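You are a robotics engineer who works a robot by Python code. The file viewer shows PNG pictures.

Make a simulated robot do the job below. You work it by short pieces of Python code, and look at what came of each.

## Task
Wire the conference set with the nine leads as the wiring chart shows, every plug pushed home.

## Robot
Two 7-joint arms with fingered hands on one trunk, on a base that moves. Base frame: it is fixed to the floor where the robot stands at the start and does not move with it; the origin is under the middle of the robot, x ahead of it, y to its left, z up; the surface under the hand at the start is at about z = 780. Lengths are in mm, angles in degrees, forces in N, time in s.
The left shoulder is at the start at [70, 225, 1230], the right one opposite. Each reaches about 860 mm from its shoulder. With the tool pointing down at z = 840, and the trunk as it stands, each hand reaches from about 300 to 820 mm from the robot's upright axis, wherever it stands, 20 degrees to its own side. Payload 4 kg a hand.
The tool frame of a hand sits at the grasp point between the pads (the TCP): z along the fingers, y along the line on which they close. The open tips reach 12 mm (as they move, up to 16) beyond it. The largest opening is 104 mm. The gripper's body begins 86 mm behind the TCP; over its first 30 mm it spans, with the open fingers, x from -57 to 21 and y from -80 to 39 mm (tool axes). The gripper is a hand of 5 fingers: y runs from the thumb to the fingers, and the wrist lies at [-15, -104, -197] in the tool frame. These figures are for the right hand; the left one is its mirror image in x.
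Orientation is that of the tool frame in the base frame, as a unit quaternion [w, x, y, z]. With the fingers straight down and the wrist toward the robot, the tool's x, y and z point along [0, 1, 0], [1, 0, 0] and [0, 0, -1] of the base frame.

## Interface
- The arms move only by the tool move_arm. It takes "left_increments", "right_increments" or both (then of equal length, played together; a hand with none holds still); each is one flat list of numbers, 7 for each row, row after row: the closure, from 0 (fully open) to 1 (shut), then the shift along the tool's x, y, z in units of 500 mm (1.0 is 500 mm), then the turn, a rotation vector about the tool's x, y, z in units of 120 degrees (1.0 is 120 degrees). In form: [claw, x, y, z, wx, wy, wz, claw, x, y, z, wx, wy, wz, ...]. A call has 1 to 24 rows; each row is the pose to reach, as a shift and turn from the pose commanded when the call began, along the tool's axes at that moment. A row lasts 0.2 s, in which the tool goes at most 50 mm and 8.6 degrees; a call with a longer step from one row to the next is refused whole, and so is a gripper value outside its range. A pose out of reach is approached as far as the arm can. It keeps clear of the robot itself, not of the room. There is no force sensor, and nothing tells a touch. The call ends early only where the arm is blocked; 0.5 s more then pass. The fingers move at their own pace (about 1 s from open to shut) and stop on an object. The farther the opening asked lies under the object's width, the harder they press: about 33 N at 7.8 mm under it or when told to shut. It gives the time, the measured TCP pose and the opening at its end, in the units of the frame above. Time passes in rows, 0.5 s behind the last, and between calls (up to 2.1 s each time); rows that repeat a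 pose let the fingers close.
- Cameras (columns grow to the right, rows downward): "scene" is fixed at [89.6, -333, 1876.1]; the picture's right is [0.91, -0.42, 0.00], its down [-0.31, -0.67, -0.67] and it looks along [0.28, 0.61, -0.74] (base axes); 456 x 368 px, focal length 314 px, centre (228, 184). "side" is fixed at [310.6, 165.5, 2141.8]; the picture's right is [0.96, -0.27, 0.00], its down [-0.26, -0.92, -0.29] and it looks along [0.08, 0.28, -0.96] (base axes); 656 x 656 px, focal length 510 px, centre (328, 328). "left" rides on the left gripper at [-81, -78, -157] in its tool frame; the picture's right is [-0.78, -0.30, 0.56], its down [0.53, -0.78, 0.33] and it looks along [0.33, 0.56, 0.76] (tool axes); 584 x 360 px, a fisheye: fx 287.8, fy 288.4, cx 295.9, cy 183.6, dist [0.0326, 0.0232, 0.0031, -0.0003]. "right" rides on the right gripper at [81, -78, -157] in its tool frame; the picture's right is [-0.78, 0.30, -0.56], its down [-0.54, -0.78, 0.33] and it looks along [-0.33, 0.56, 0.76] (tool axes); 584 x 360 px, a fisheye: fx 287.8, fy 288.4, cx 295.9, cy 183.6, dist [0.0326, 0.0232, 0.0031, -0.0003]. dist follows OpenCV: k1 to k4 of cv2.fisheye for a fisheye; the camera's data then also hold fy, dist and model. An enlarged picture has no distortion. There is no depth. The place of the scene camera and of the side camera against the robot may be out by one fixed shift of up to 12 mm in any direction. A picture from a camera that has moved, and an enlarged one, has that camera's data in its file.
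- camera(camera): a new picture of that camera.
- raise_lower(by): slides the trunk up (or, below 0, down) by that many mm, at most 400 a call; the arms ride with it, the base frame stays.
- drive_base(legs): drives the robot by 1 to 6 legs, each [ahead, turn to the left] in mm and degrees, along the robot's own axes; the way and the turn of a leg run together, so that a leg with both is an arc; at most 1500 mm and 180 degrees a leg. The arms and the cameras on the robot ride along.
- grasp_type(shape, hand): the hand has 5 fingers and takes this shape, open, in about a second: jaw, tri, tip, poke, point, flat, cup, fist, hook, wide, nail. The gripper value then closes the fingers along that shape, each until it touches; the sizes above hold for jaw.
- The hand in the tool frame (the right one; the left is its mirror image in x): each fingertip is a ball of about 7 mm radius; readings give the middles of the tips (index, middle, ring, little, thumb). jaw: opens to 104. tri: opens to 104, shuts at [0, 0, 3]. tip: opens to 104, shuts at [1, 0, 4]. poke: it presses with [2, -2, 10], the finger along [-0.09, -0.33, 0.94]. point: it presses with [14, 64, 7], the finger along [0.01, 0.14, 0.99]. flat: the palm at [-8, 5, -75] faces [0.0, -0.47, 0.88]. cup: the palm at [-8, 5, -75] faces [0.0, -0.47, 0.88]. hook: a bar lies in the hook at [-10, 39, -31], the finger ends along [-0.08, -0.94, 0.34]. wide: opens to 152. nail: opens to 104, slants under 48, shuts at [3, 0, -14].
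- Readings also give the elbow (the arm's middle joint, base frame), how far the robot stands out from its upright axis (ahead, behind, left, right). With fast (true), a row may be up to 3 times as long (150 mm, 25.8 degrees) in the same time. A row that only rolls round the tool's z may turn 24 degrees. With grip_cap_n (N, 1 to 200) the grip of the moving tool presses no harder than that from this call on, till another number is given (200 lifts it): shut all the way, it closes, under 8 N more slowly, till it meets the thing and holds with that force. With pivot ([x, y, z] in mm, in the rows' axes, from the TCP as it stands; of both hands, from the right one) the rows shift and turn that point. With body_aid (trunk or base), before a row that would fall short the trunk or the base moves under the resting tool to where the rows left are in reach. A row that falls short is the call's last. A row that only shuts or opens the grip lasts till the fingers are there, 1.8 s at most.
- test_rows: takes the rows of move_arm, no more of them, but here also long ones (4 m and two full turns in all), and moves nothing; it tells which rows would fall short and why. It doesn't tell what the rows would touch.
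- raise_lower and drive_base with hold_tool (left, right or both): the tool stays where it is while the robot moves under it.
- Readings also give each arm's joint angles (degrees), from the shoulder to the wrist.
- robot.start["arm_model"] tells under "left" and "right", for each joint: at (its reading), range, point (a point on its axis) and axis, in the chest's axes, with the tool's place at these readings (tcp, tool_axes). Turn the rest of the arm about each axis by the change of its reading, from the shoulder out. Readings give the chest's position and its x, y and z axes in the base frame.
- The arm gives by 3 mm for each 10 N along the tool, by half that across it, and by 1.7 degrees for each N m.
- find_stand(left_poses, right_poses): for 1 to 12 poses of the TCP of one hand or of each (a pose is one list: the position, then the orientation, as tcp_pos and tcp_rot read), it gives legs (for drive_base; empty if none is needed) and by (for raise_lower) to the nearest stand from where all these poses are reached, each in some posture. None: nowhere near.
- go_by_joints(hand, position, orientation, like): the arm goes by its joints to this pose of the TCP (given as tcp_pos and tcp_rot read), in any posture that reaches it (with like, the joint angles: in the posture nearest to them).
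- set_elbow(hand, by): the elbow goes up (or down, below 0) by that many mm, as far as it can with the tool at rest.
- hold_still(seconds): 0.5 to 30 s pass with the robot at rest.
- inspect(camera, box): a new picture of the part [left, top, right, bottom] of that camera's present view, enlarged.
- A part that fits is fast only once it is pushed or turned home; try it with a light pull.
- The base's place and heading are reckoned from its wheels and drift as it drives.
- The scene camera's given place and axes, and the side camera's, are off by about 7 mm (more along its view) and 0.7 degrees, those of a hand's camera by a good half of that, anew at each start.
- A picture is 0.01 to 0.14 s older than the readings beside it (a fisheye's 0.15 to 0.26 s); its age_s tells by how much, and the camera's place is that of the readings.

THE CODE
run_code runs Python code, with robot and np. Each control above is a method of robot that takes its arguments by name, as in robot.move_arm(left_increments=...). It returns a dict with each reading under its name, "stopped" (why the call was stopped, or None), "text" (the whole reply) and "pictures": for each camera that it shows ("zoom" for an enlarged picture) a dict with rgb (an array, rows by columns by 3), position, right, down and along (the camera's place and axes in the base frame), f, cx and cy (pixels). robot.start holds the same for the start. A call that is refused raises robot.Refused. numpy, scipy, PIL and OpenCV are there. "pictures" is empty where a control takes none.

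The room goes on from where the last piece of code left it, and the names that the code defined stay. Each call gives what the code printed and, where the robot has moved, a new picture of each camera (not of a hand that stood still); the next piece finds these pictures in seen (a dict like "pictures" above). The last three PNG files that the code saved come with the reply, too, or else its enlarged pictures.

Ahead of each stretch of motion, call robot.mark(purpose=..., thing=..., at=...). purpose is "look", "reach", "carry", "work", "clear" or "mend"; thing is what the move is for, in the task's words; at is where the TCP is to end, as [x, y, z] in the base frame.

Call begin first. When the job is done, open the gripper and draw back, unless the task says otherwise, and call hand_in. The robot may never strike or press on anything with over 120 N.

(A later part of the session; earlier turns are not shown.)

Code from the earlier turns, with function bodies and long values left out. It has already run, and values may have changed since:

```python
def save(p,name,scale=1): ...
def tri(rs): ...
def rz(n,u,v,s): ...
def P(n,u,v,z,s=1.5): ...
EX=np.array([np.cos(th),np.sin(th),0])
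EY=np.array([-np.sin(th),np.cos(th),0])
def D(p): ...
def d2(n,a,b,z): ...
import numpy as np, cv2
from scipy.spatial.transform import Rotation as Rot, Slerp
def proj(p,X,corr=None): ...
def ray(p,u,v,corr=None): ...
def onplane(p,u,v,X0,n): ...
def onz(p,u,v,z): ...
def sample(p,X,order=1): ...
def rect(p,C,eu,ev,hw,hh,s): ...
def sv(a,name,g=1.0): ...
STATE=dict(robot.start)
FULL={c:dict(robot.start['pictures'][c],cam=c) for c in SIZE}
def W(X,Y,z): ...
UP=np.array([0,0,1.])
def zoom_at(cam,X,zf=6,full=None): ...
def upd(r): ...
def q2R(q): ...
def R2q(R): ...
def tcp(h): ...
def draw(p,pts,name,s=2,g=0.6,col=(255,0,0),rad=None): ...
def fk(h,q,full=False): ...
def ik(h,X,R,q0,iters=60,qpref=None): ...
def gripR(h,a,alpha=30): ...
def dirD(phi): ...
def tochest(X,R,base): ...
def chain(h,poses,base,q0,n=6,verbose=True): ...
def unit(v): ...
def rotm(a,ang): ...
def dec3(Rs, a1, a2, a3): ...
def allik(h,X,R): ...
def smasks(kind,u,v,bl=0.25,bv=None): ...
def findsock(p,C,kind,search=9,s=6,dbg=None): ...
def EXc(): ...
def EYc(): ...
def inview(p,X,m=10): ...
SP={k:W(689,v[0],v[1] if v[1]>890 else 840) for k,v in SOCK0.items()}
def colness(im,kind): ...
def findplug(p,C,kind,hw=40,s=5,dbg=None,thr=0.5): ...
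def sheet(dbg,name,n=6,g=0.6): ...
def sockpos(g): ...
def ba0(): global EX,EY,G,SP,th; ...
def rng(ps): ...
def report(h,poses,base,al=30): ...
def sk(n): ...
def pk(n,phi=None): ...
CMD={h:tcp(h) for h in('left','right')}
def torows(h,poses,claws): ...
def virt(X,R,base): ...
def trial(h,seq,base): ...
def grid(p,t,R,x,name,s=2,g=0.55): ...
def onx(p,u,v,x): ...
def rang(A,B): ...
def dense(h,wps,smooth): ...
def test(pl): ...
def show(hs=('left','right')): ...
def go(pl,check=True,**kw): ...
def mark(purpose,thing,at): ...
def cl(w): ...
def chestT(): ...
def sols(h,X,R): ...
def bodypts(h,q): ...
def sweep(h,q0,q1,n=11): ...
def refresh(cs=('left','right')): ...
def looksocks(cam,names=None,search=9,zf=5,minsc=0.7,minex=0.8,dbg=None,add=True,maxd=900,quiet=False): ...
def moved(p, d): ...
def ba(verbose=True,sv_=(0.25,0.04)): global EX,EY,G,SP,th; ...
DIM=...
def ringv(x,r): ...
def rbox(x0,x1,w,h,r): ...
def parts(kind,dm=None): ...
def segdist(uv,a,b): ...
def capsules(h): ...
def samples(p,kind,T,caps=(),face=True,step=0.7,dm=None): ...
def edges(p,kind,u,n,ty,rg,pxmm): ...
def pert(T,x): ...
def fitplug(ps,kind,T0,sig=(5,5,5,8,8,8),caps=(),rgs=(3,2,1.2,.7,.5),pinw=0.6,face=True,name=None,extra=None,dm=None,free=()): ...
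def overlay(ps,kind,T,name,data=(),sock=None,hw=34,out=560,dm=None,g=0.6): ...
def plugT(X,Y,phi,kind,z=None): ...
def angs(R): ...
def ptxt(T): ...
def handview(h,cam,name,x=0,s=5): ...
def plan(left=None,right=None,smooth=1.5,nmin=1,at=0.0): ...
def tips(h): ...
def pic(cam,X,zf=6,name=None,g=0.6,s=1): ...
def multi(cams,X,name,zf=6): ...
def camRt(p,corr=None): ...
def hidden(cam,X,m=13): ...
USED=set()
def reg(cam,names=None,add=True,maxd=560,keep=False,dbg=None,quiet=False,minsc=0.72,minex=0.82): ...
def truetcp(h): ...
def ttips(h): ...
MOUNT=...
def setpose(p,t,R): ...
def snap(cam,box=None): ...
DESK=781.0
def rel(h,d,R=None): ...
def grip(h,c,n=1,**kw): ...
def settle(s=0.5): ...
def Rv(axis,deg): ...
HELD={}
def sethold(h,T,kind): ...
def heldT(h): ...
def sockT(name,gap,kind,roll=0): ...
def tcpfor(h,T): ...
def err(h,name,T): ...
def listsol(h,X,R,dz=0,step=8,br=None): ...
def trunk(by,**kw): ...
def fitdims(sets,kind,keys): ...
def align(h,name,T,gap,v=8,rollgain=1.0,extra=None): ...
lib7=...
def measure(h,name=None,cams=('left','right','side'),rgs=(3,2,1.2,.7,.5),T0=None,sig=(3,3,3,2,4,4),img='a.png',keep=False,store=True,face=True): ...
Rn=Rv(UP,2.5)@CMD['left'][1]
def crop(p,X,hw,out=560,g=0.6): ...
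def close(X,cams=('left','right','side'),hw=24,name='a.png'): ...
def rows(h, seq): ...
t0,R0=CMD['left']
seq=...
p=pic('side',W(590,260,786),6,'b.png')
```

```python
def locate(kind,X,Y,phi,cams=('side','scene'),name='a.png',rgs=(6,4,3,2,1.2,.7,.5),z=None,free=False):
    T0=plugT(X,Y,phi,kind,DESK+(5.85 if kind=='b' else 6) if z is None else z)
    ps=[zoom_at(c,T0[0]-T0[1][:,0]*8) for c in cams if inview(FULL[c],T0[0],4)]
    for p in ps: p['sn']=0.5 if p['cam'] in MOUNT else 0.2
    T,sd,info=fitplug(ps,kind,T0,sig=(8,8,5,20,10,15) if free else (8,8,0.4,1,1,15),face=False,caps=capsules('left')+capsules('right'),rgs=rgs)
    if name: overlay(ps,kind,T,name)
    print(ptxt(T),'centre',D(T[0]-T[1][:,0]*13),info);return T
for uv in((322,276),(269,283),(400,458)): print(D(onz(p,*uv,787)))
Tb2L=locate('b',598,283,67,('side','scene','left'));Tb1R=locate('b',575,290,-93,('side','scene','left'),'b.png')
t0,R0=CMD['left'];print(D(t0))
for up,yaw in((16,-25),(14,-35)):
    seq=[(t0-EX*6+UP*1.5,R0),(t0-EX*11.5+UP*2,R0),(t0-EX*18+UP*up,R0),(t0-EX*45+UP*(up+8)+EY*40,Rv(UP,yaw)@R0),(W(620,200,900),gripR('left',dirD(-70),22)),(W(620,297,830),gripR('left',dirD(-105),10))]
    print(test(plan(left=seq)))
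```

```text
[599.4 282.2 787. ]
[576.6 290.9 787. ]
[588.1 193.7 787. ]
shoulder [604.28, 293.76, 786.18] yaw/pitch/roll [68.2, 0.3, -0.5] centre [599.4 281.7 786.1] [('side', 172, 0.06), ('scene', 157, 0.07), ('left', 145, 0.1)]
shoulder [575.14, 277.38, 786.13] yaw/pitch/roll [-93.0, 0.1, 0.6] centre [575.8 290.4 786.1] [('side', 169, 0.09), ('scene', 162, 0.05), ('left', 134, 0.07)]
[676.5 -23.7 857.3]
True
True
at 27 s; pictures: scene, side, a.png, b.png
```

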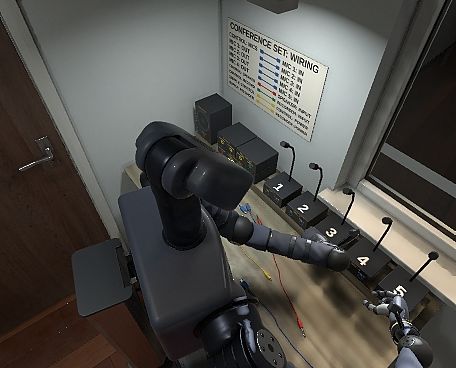

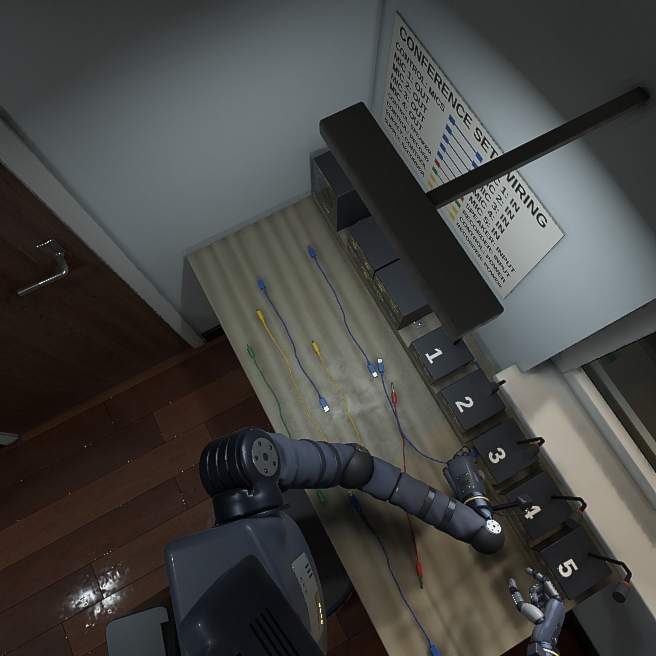

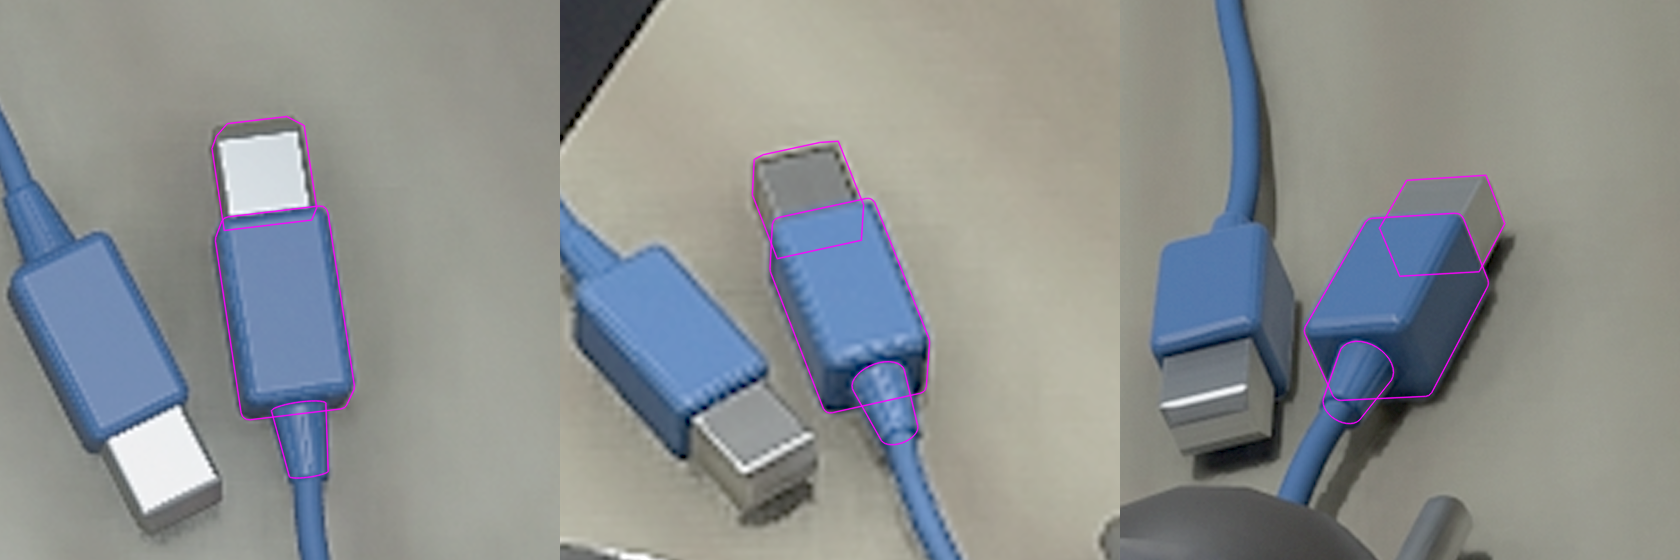

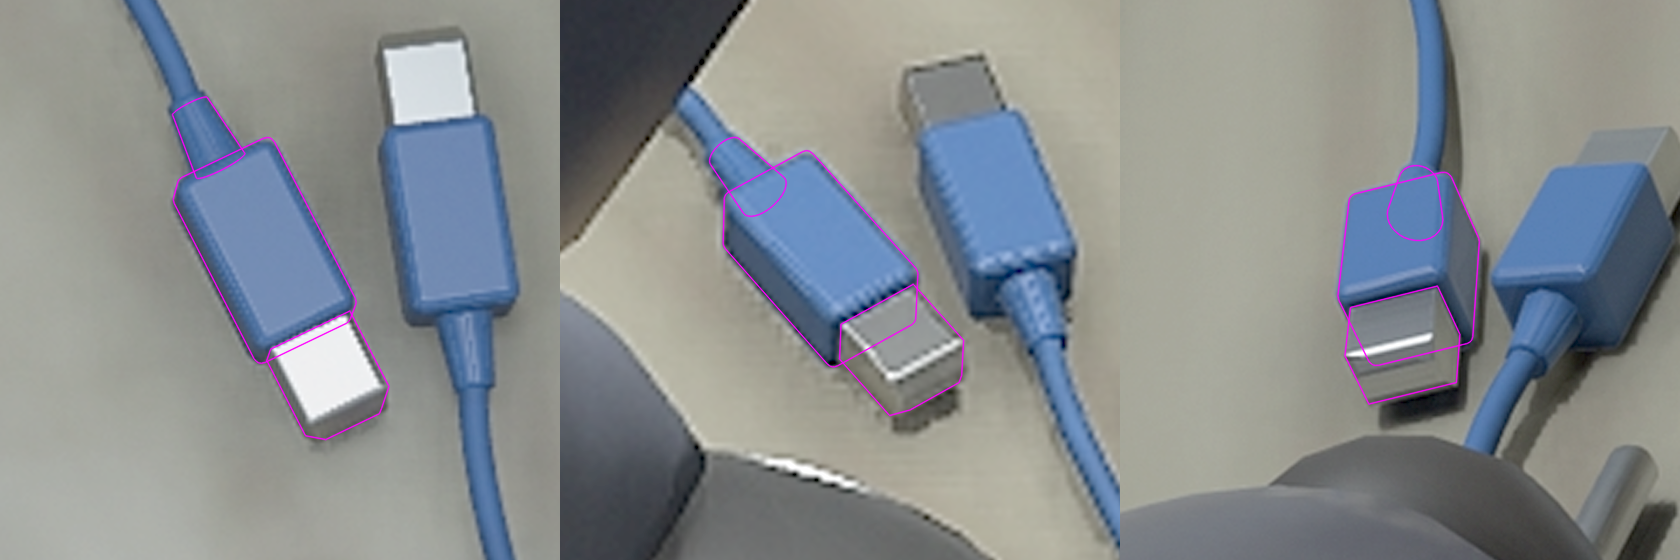

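```python
def obspose(camD,yaw=80,pitch=-12,roll=45):
    ax=dirD(yaw)*np.cos(np.radians(pitch))+UP*np.sin(np.radians(pitch));u=unit(UP-ax*(ax@UP));x=u*np.cos(np.radians(roll))+np.cross(ax,u)*np.sin(np.radians(roll));w=np.cross(ax,x)
    R=np.array([x,0.6*ax+0.8*w,0.8*ax-0.6*w]).T;return W(*camD)-R@MOUNT['right'][0],R
for yaw,pitch,roll in((70,-25,30),(80,-20,45),(65,-25,15)):
    o=obspose((590,-300,975),yaw,pitch,roll);pp=dict(FULL['right']);setpose(pp,*o)
    print(yaw,pitch,roll,'tcp',D(o[0]),'wrist',D(o[0]+o[1]@[-15,-104,-197]),'socket px',proj(pp,SP['m2out']),proj(pp,SP['mics']),proj(pp,SP['m4in']));listsol('right',*o,step=32,br=-1)
print(STATE['right_joint angles'])
```

```text
70 -25 30 tcp [ 571.7 -151.4  853. ] wrist [ 520.5 -358.7  918.3] socket px [183.5 153.9] [140.9 185.7] [290.7  82.9]
L 553
-28.0 [ 18 -14  25  68  42 -94  16] elbow [ 254 -214  990] chest [ 187 -151 -299]
4.0 [ 14   2  -2  68  68 -79  27] elbow [ 221 -296  976] chest [ 173 -238 -313]
36.0 [ 19  19 -30  68  94 -61  29] elbow [ 221 -383  999] chest [ 192 -323 -291]
68.0 [ 33  30 -63  68 125 -43  22] elbow [ 253 -448 1051] chest [ 238 -379 -238]
132.0 [  70   24 -136   68 -138  -39  -32] elbow [ 371 -446 1176] chest [ 353 -351 -113]
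80 -20 45 tcp [ 537.5 -138.3  883.3] wrist [ 513.4 -356.3  925.4] socket px [207.5 109.4] [171.  147.3] [304.   22.5]
L 543
-28.0 [  16  -15   24   71   45 -105   29] elbow [ 247 -208  988] chest [ 179 -147 -302]
4.0 [ 13   2  -2  71  72 -89  39] elbow [ 212 -295  974] chest [ 164 -238 -316]
36.0 [ 18  19 -29  71  98 -70  41] elbow [ 212 -385  997] chest [ 184 -327 -292]
68.0 [ 32  32 -62  71 128 -52  32] elbow [ 246 -454 1052] chest [ 233 -386 -237]
132.0 [  72   25 -137   71 -145  -46  -16] elbow [ 370 -452 1184] chest [ 353 -357 -106]
65 -25 15 tcp [ 596.7 -163.4  838.7] wrist [ 535.3 -365.7  910.3] socket px [171.3 167.4] [122.2 189.6] [290.4 119.2]
L 570
-28.0 [ 21 -12  26  61  43 -88   1] elbow [ 270 -227  996] chest [ 206 -160 -294]
4.0 [ 18   2  -1  61  69 -74  11] elbow [ 240 -301  983] chest [ 192 -238 -306]
36.0 [ 22  17 -30  61  96 -57  13] elbow [ 239 -379 1004] chest [ 208 -315 -286]
68.0 [ 35  28 -63  61 128 -42   5] elbow [ 267 -438 1051] chest [ 249 -366 -238]
132.0 [  68   23 -135   61 -136  -39  -45] elbow [ 373 -437 1166] chest [ 352 -342 -124]
[41.2, 51.2, -63.9, 88.7, -78.7, 27.8, -170.1]
at 27 s; pictures: none, as the robot has not moved
```

```python
o=obspose((585,-300,975),72,-22,35);Q,ps_,el,L=sols('right',*o);i=np.argmin(abs(ps_-40)+1000*(Q[:,5]>0)+1000*(Q[:,1]>90));print(Q[i]);QO=Q[i]
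sweep('right',STATE['right_joint angles'],QO)
```

```text
[ 19.4  21.3 -34.   70.3 100.3 -60.1  33. ]
[[606, -292, 916], [646, -320, 944], [522, -350, 1097], [501, -441, 1044], [217, -534, 1130]]
[[652, -273, 971], [679, -323, 968], [568, -397, 1116], [507, -432, 1035], [221, -523, 1115]]
[[697, -296, 1008], [703, -339, 972], [592, -457, 1088], [513, -423, 1025], [225, -511, 1101]]
[[730, -344, 1009], [715, -357, 956], [586, -495, 1020], [517, -414, 1014], [227, -499, 1086]]
[[741, -391, 969], [716, -365, 925], [557, -484, 942], [520, -405, 1003], [229, -486, 1073]]
[[727, -410, 901], [707, -359, 889], [520, -428, 889], [522, -397, 991], [229, -472, 1059]]
[[692, -390, 831], [691, -339, 855], [494, -351, 882], [523, -388, 978], [228, -457, 1046]]
[[647, -333, 784], [670, -306, 828], [493, -289, 917], [522, -380, 964], [226, -442, 1034]]
[[605, -258, 776], [646, -264, 814], [516, -266, 964], [520, -372, 949], [223, -426, 1022]]
[[574, -188, 807], [621, -218, 816], [553, -281, 992], [517, -363, 934], [219, -410, 1012]]
[[559, -142, 865], [597, -175, 838], [586, -313, 982], [511, -354, 918], [215, -393, 1002]]
at 27 s; pictures: none, as the robot has not moved
```

```python
Rn=gripR('left',dirD(-105),8);th_off=Rn@np.array([0,-33.3,3.0])
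pn=W(592.5,308,DESK+8.5)-th_off
t0,R0=CMD['left']
seq=[(t0-EX*6+UP*1.5,R0,1),(t0-EX*11.5+UP*2,R0,1),(t0-EX*11.5+UP*2,R0,1),(t0-EX*11.5+UP*2,R0,cl(36))]
wl=[(t0-EX*18+UP*16,R0,None,10),(t0-EX*42+UP*24+EY*40,Rv(UP,-25)@R0),(W(620,200,890),gripR('left',dirD(-70),22)),(pn+UP*45,Rn,cl(50)),(pn+UP*20,Rn,None,20)]
print(test(plan(left=wl,right=[o])))
if go(rows('left',seq)):
    ps=close(SP['m3in']-EX*12,hw=30)
    mark('reach','other plug of the first blue lead',pn)
    go(plan(left=wl,right=[o],at=0.5))
reg('left');reg('right');print([D(x) for x in ttips('left')])
ps=close(SP['m3in']-EX*12,('right','side','scene'),hw=30,name='b.png')
```

```text
True
left tcp [663.3 -23.6 860.2] off cmd [-1.7, 0.12, 0.88] 0.30 deg w 33.3 q [29, -7, -42, 67, -36, -115, 143] elb [ 378   88 1013] chest z 1289.4 t 29.2
left tcp [622.6 299.6 812.7] off cmd [-2.19, -0.2, 0.23] 0.13 deg w 45.1 q [9, 77, -51, 96, 50, -15, 37] elb [ 323  483 1202] chest z 1289.6 t 33.5
right tcp [ 559.5 -141.2  867. ] off cmd [-0.32, 1.55, 1.19] 0.16 deg w 28.3 q [32, 32, -62, 72, -53, 45, -155] elb [ 245 -449 1047] chest z 1289.6 t 33.5
reg left ['m1in', 'm1out'] [0.24, -1.28, -0.15, 0.07, 0.01, 0.03] rms 0.4
reg right ['m3out', 'm4in', 'm4out'] [0.7, -0.45, 0.4, 0.08, 0.01, 0.07] rms 0.4
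[array([652.9, 289.2, 809.5]), array([592.2, 308. , 810.3])]
at 33 s; pictures: scene, right, left, side, a.png, b.png
```

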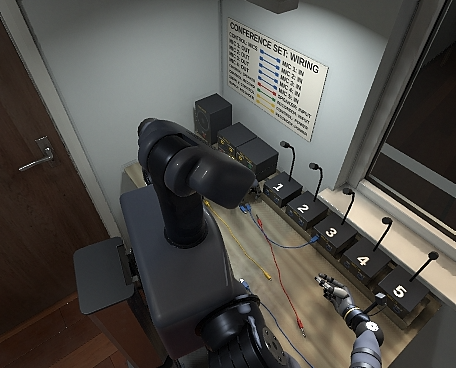

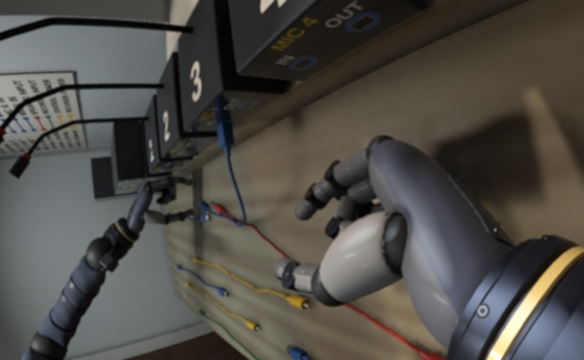

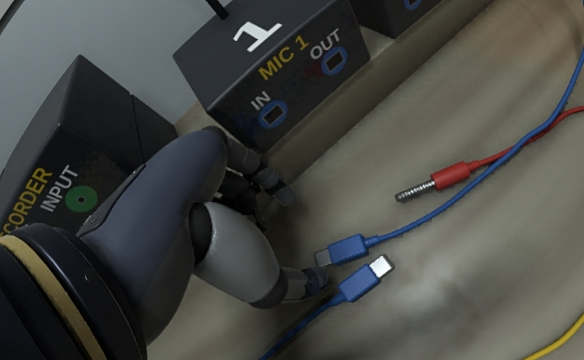

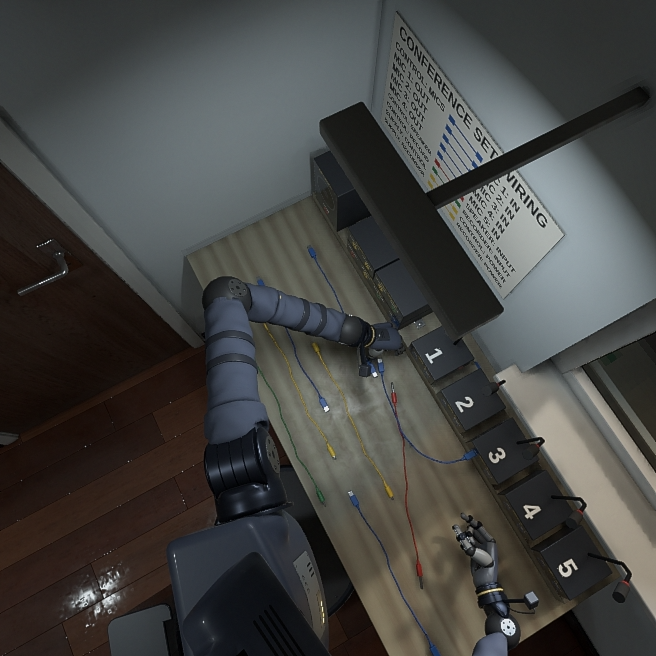

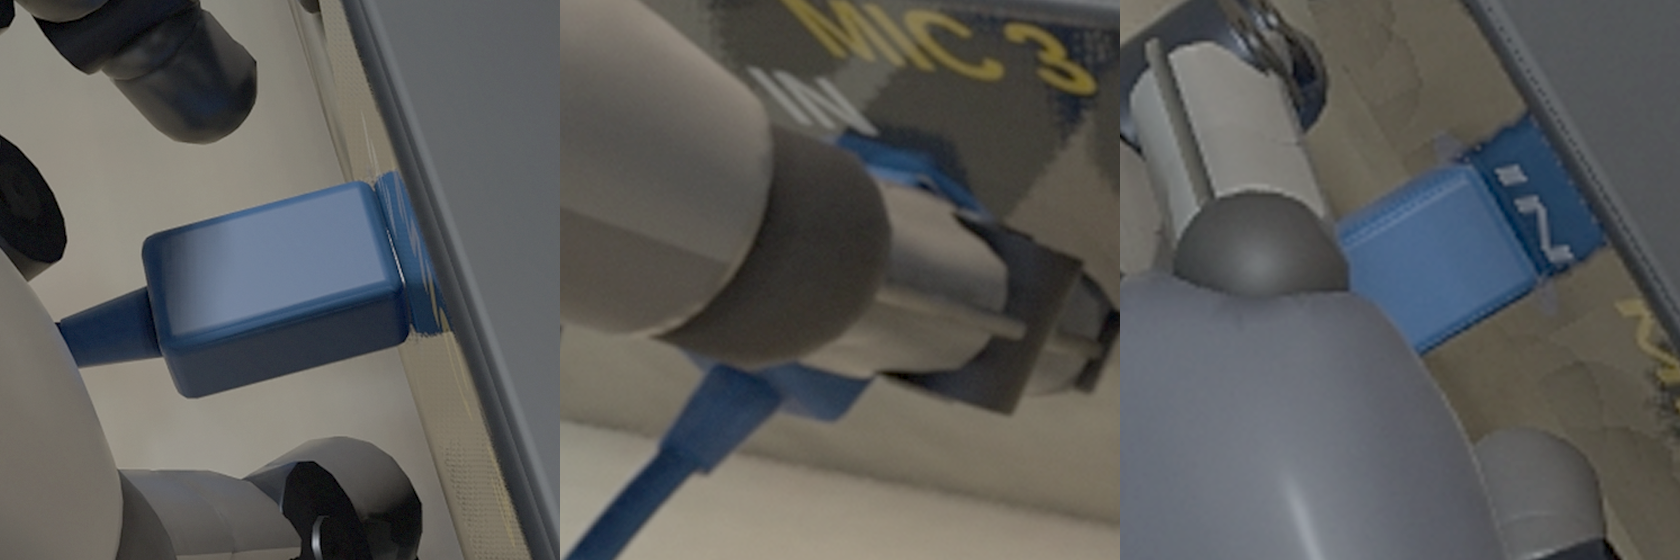

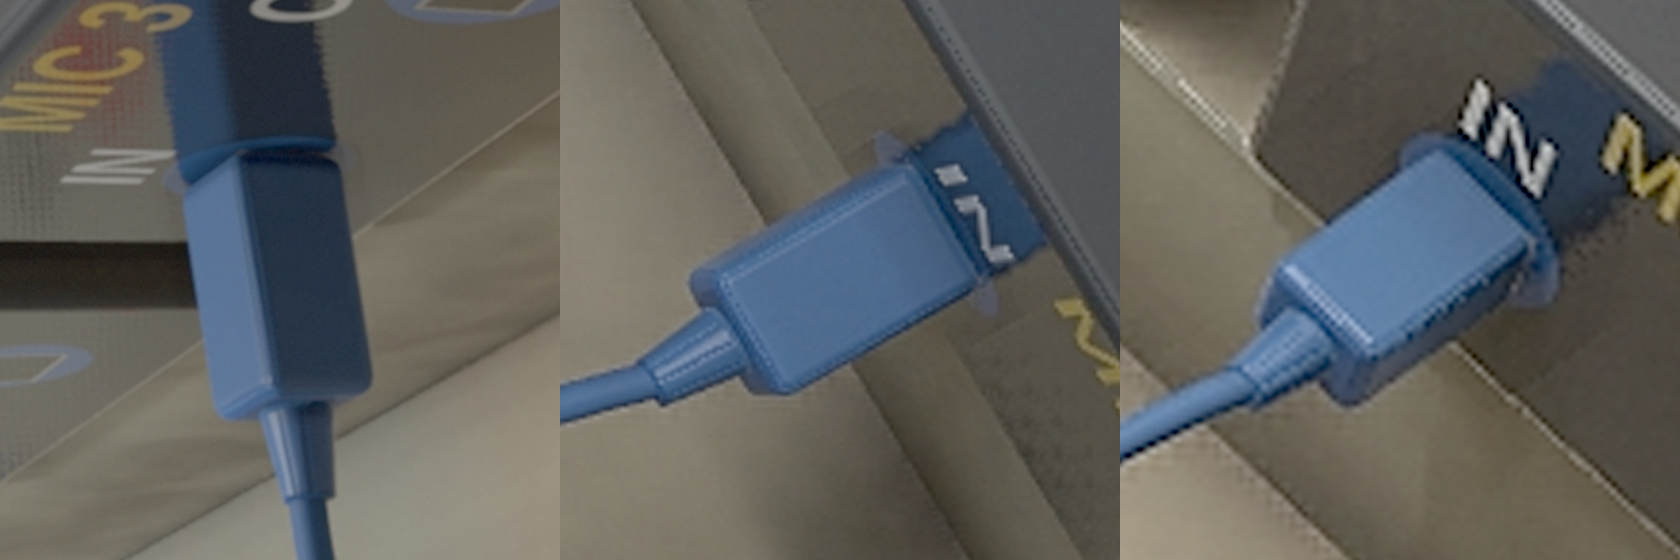

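```python
lib7=lib7.replace("if face and k=='pin': ok&=Xw@EX<G[1]-0.8","if face and k=='pin': ok&=Xw@EX<G[1]-0.8\n        if face and k=='body': ok&=Xw@EX<G[1]-7")
_D={k:dict(v) for k,v in DIM.items()};exec(lib7);DIM.update(_D)
def seated(name,kind,cams=('right','side','scene'),img='c.png'):
    T0=(SP[name],np.array([EX,EY,UP]).T);c0=T0[0]-EX*14
    ps=[zoom_at(c,c0) for c in cams if inview(FULL[c],c0,4) and not hidden(c,c0-EX*10,0)]
    for p in ps: p['sn']=0.4 if p['cam'] in MOUNT else 0.15
    T,sd,info=fitplug(ps,kind,T0,sig=(3,.5,.5,3,4,4),caps=capsules('left')+capsules('right'),rgs=(3,2,1.2,.7,.5))
    if img: overlay(ps,kind,T,img)
    print(name,'shoulder off socket',np.round(D(T[0]-SP[name]),2).tolist(),np.round(angs(T[1]),1).tolist(),'sd %.2f'%sd[0],info);return T
seated('m3in','b')
t0,R0=CMD['left'];mark('work','neighbouring blue plug, slid aside',t0+W(-30,-16,-21.5))
go(plan(left=[(t0-UP*21.5,R0,None,12),(t0-UP*21.5+W(-1,0,0),R0,None,2),(t0+W(-31,-16,-21.5),R0,None,12),(t0+W(-26,-16,5),R0,None,20)],smooth=0.8))
reg('left')
ps=close(W(580,285,786),('left','side','scene'),hw=60)
```

```text
m3in shoulder off socket [0.24, 0.23, 0.41] [-0.8, -0.4, 5.3] sd 0.21 [('right', 83, 0.1), ('side', 82, 0.02), ('scene', 72, 0.11)]
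left tcp [596.  284.  818.7] off cmd [-2.78, 0.18, 1.23] 0.13 deg w 48.9 q [-2, 78, -40, 103, 36, -18, 50] elb [ 308  488 1207] chest z 1289.6 t 35.6
reg left ['m1in', 'm1out'] [0.98, -0.47, 1.04, -0.0, 0.06, 0.06] rms 1.1
at 36 s; pictures: scene, left, side, c.png, a.png
```

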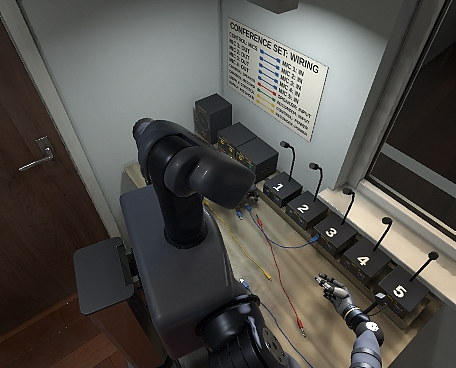

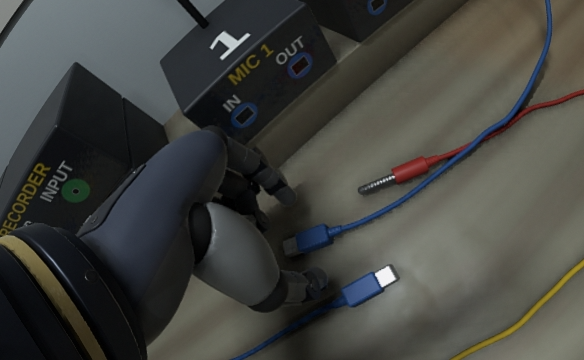

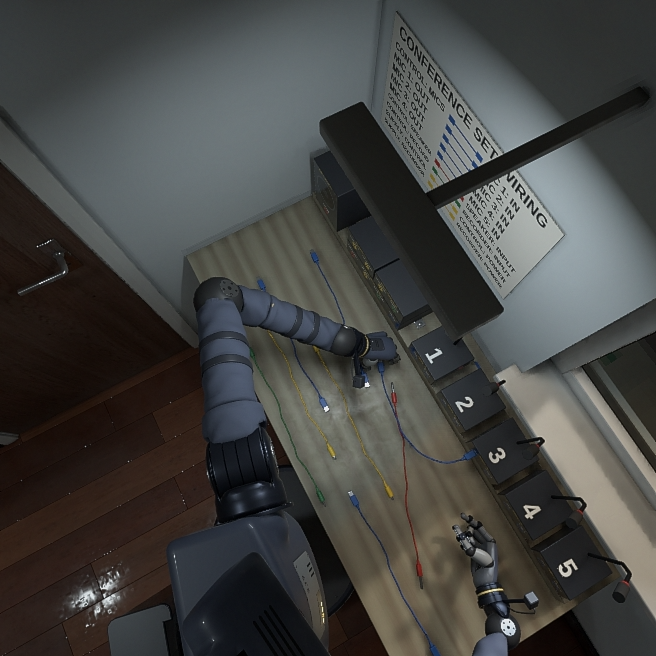

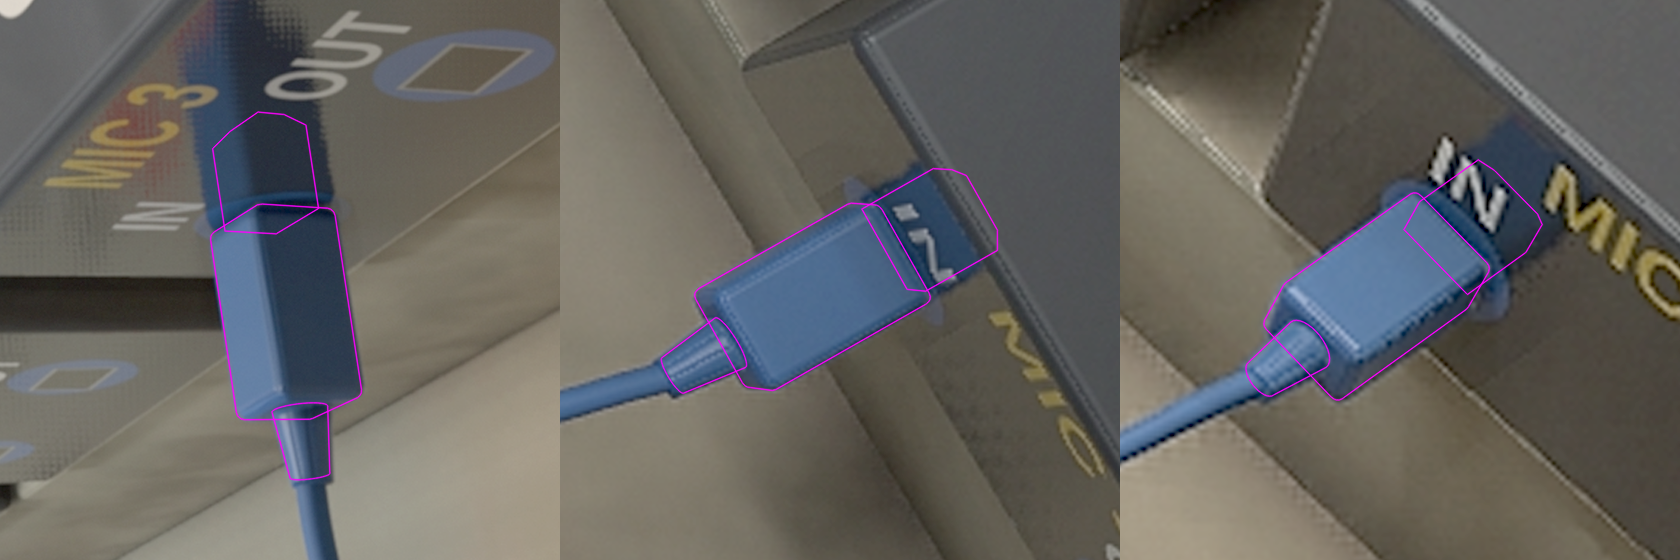

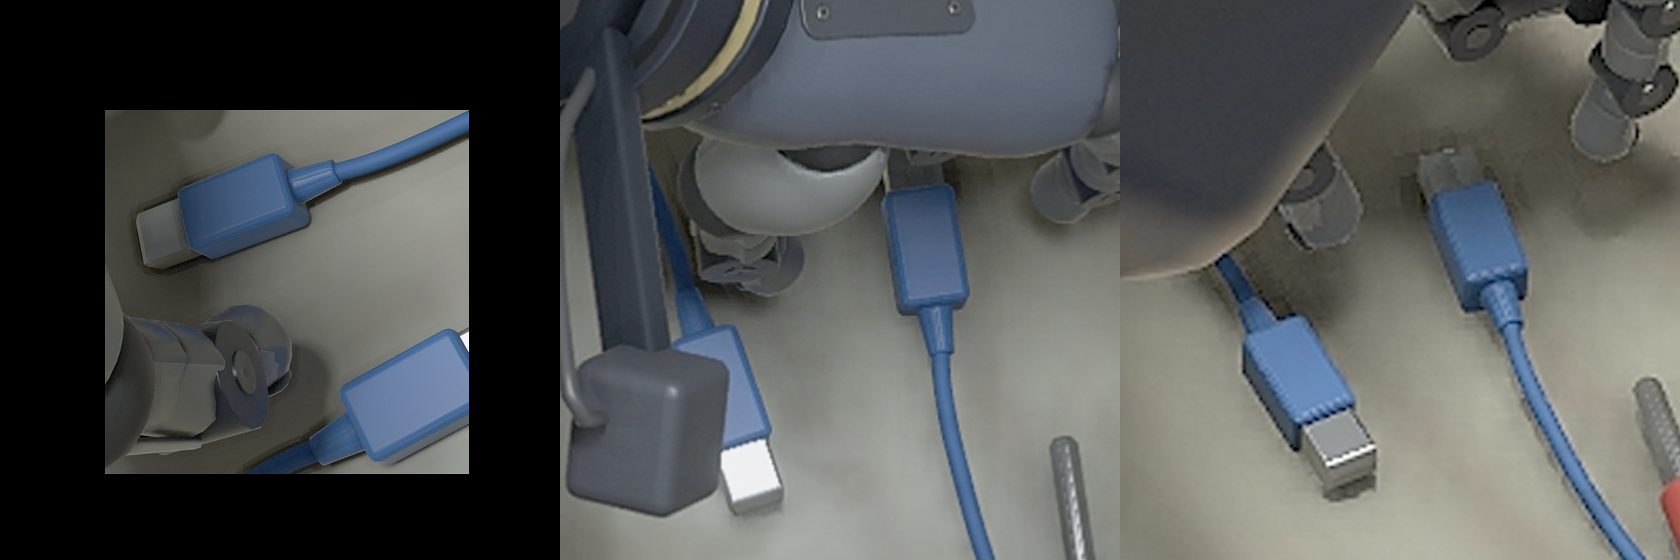

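```python
lib10=r'''
def graspT(h,T,var,al=None,back=15.5,hz=6.6,kind='b'):
    a=dirD(angs(T[1])[0]);s=-1 if h=='left' else 1
    R=gripR(h,a,30 if al is None else al) if var=='I' else gripR(h,-a,-(45 if al is None else al))
    R=R@Rv([1,0,0],-3.0);c=T[0]-a*back;c[2]=DESK+hz
    return c-R@np.array([s*0.8,-0.7,3.0]),R
def cmdfor(h,t,R):
    t0,R0=truetcp(h);return t+(CMD[h][0]-t0),R
def handlow(h,t,R):
    s=1 if h=='right' else -1
    return {k:D(t+R@(np.array(v)*[s,1,1])).astype(int).tolist() for k,v in {'cam':(86,-84,-170),'wrist':(-15,-104,-197),'idxPIP':(5,37,-31),'littleDIP':(-42,0,-40)}.items()}
def mid(R0,R1,f): return Slerp([0,1],Rot.from_matrix([R0,R1]))(f).as_matrix()
'''
exec(lib10)
Tb2L=locate('b',599.4,281.7,68,('side','scene','left'),rgs=(3,2,1.2,.7,.5));Tb1R=locate('b',547,272,-97,('scene','left'),'b.png',rgs=(8,8,6,4,3,2,1.2,.7,.5))
g=graspT('left',Tb2L,'L');print(D(g[0]),handlow('left',*g),np.round(D(g[1]@np.array([0.5,23,1.4])),1))
gc=cmdfor('left',*g);mark('reach','other plug of the first blue lead',g[0])
go(plan(left=[(gc[0]+UP*40,mid(CMD['left'][1],gc[1],0.5),cl(34)),(gc[0]+UP*20,gc[1])]))
reg('left');print([Tb2L[1].T@(x-Tb2L[0]) for x in ttips('left')],STATE['left_fingertips'])
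ps=close(g[0]+UP*8,('left','side','right'),hw=35,name='c.png')
```

```text
shoulder [603.82, 293.73, 786.76] yaw/pitch/roll [68.6, -0.3, 0.9] centre [599.1 281.6 786.8] [('side', 129, 0.06), ('scene', 156, 0.07), ('left', 176, 0.1)]
shoulder [543.14, 263.47, 786.73] yaw/pitch/roll [-100.8, 0.0, 2.2] centre [545.6 276.2 786.7] [('scene', 161, 0.09), ('left', 153, 0.11)]
[598.1 277.6 790.3] {'cam': [446, 146, 846], 'wrist': [446, 203, 936], 'idxPIP': [621, 239, 810], 'littleDIP': [596, 279, 848]} [21.6 -8.   0.2]
left tcp [597.7 278.3 811.5] off cmd [-2.86, -0.28, 1.28] 0.20 deg w 35.4 q [-4, 54, -43, 110, -26, -67, 45] elb [ 282  432 1085] chest z 1289.4 t 37.8
reg left ['m1out', 'cpower', 'rpower', 'srec'] [1.07, -1.36, 0.23, 0.12, 0.22, -0.07] rms 0.6
[array([-15.7, -24.6,  20.9]), array([-14.9,  23.7,  19. ])] [[0.1, 23.8, 4.3], [8.9, -4.2, -47.1], [25.0, -7.1, -56.3], [35.9, -8.3, -62.1], [-0.1, -24.6, 3.2]]
at 38 s; pictures: scene, left, side, a.png, b.png, c.png
```

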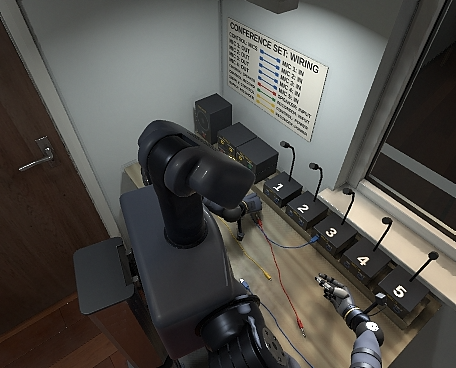

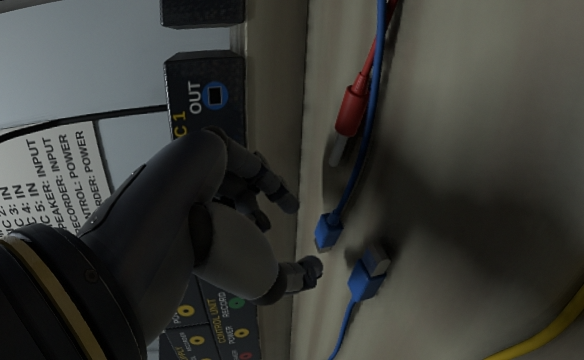

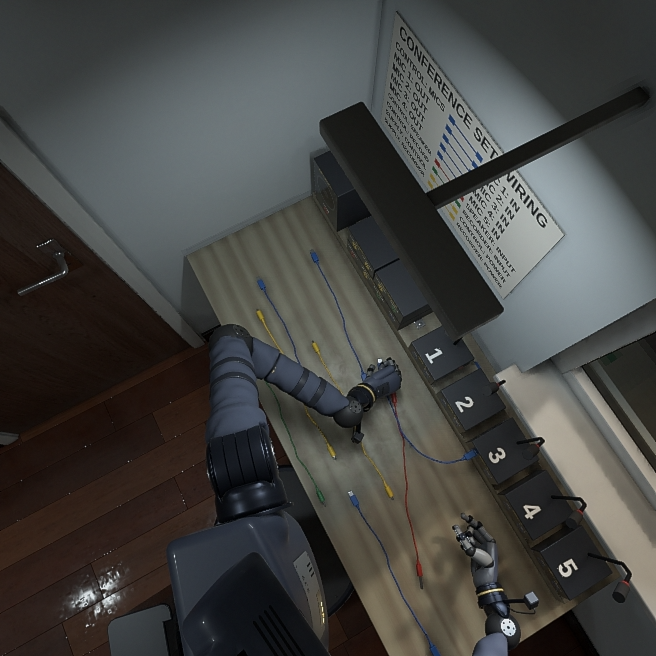

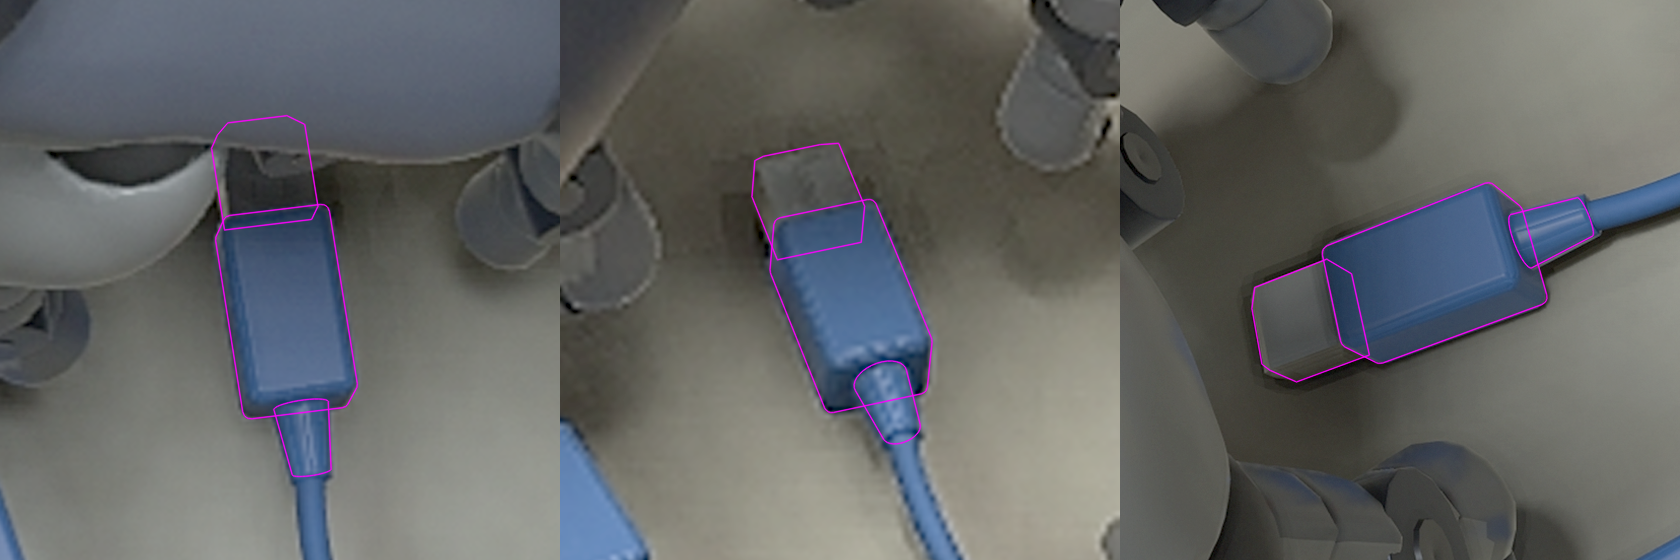

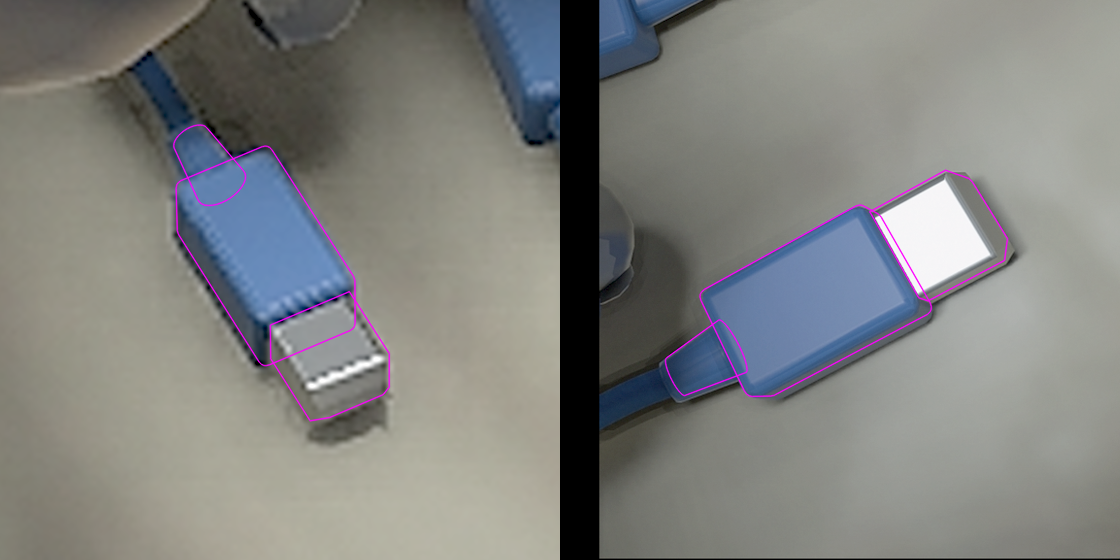

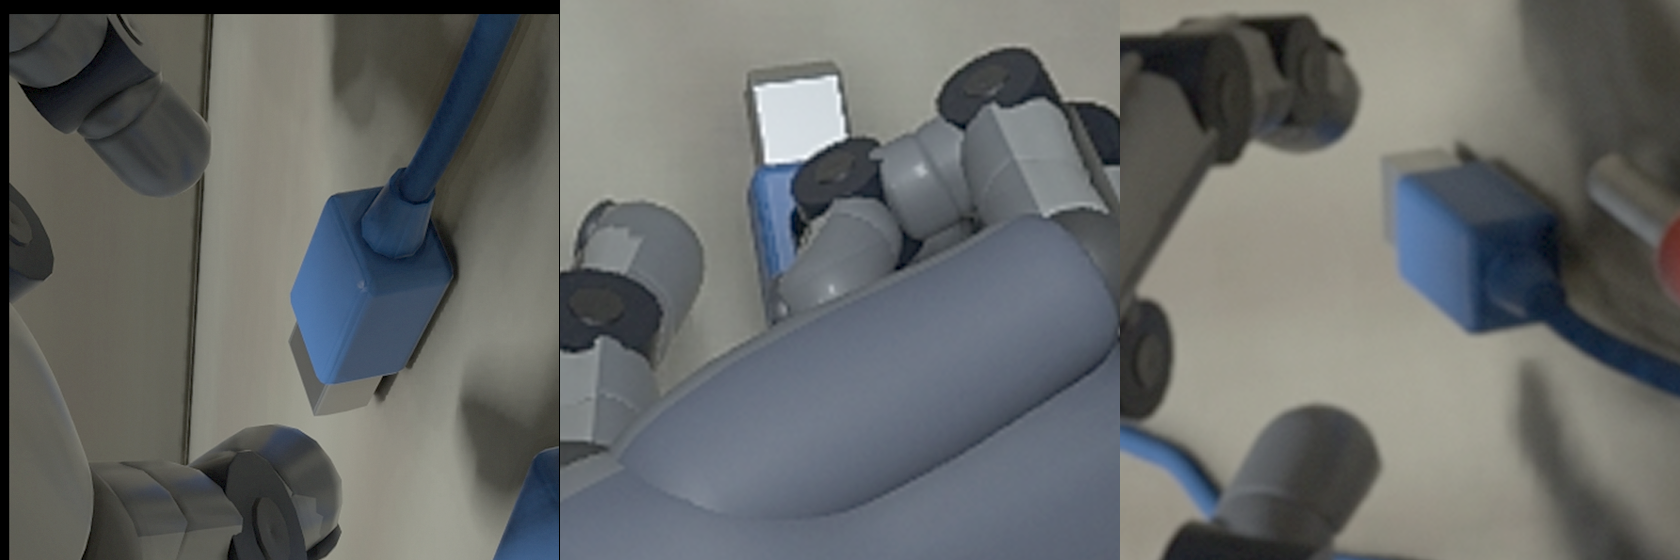

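```python
def take(h,T,kind,g,v=10,**kw):
    t,R=truetcp(h);tgt=(CMD[h][0]+g[0]-t,g[1])
    pl=plan(**{h:[(*tgt,None,v)]},smooth=1);ps_,cs_=pl[h];pl[h]=(ps_+[ps_[-1]]*2,np.r_[cs_,cs_[-1],1.0])
    ok=go(pl,**kw)
    FULL[h]=snap(h);a=dirD(angs(T[1])[0]);Tf=(T[0],np.array([a,np.cross(UP,a),UP]).T)
    tp=[Tf[1].T@(x-Tf[0]) for x in ttips(h)];Tf=(Tf[0]+Tf[1][:,1]*(tp[0][1]+tp[1][1])/2,Tf[1])
    print('tips in plug',np.round(tp,1).tolist());sethold(h,Tf,kind);return ok
def carry(h,name,via=(),gap=12,lift=30,other=None,back=18,up=0):
    k=HELD[h][2];T=sockT(name,gap,k,ROLL[0]);tg=cmdfor(h,*tcpfor(h,T));t0,R0=CMD[h]
    wp=[(t0+UP*lift,R0,None,20)] if lift else []
    for p,f in via: wp.append((W(*p),mid(R0,tg[1],f)))
    wp+=[(tg[0]-EX*back+UP*up,mid(R0,tg[1],0.97)),(*tg,None,14)]
    kw={h:wp}
    if other: kw['right' if h=='left' else 'left']=other
    return go(plan(**kw))
ROLL=[0]
if take('left',Tb2L,'b',g):
    mark('carry','blue lead to MIC 2 OUT',SP['m2out']-EX*40)
    carry('left','m2out',via=[((590,200,872),0.45),((600,110,868),0.8)])
    T,ps=measure('left','m2out',rgs=(4,3,2,1.2,.7,.5))
```

```text
left tcp [598.  277.5 791.9] off cmd [-2.4, -1.93, 0.84] 0.15 deg w 8.9 q [-4, 52, -44, 106, -29, -65, 46] elb [ 282  428 1080] chest z 1289.4 t 40.7
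tips in plug [[-16.7, -12.3, -0.6], [-16.0, 10.7, 1.6]]
left tcp [634.4  64.4 858.1] off cmd [-2.47, 0.04, 0.65] 0.19 deg w 8.9 q [29, 60, -71, 109, 2, -17, -2] elb [ 379  427 1133] chest z 1289.9 t 43.8
left 5 [0.12, -0.63, 0.95, 0.03, 0.11, 0.11] | right 4 [0.33, -0.46, 0.65, 0.02, 0.08, -0.0] | 
tip off socket (X,Y,z) [-14.94, 1.43, 0.78]  yaw/pitch/roll [-3.2, 1.8, 2.3] sd [0.2, 0.4, 0.2, 0.9, 0.4, 0.7] [('left', 48, 0.11), ('right', 112, 0.14), ('side', 20, 0.16)] [[-0.2, -0.0, -0.1], [0.1, -0.0, 0.0], [-0.0, 0.0, -0.0]]
moved in hand [-2.7, -0.3, -0.9] [2.0, -1.8, -3.0] tips in plug [[-13.4, -11.9, 1.1], [-13.8, 11.1, 2.5]]
at 44 s; pictures: scene, left, side, a.png
```

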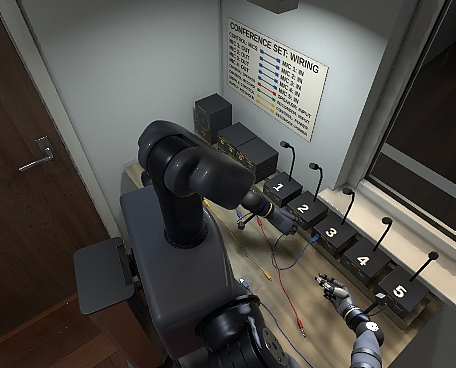

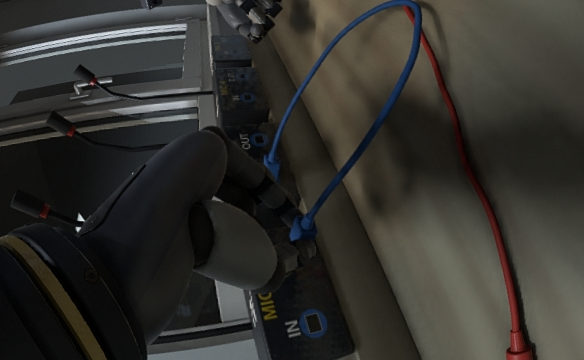

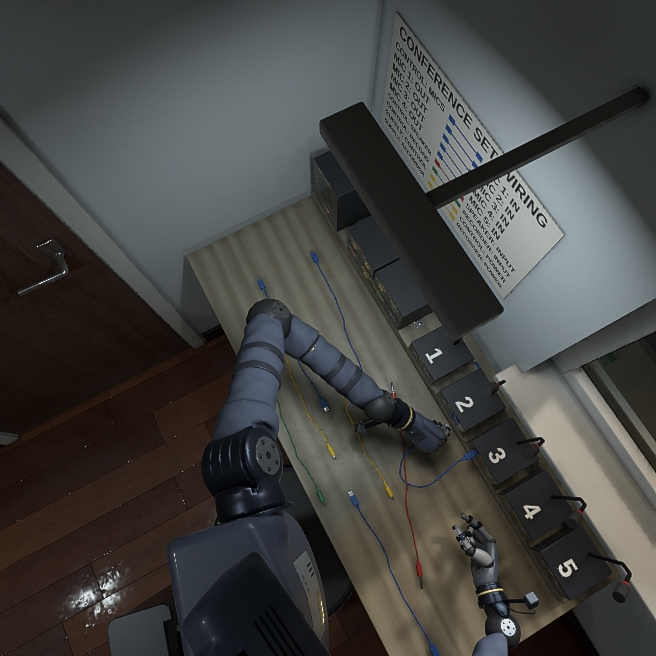

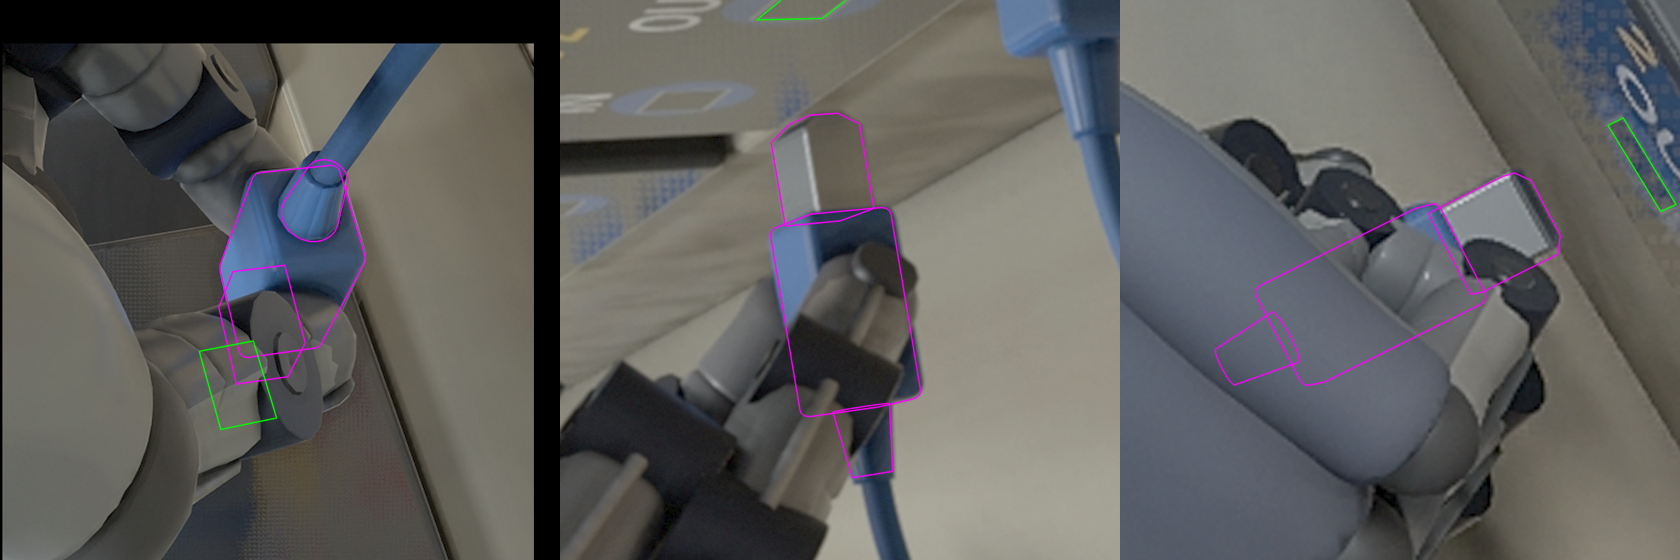

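```python
mark('work','blue plug into MIC 2 OUT',SP['m2out']-EX*14)
go(plan(left=[align('left','m2out',T,2.5)],smooth=1,nmin=3))
T,ps=measure('left','m2out',keep=True,rgs=(2,1.2,.7,.5))
```

```text
left tcp [646.8  60.5 859.3] off cmd [-2.73, -1.03, 1.67] 0.25 deg w 8.4 q [30, 58, -70, 108, 4, -17, 0] elb [ 378  420 1126] chest z 1289.9 t 44.8
left 5 [0.72, -0.13, 0.88, 0.05, 0.11, 0.01] | right 4 [0.26, -0.46, 0.71, -0.0, 0.09, -0.02] | 
tip off socket (X,Y,z) [-2.92, 0.74, -0.97]  yaw/pitch/roll [2.2, -1.5, 0.2] sd [0.2, 0.5, 0.2, 0.9, 0.4, 1.1] [('left', 41, 0.07), ('right', 118, 0.09)] [[-0.1, 0.0, -0.1], [0.0, 0.0, 0.0], [0.0, 0.0, 0.0]]
moved in hand [-0.2, 0.8, -0.9] [0.5, 1.1, 2.1] tips in plug [[-13.7, -12.2, 1.9], [-13.9, 10.1, 2.4]]
at 45 s; pictures: scene, left, side, a.png
```

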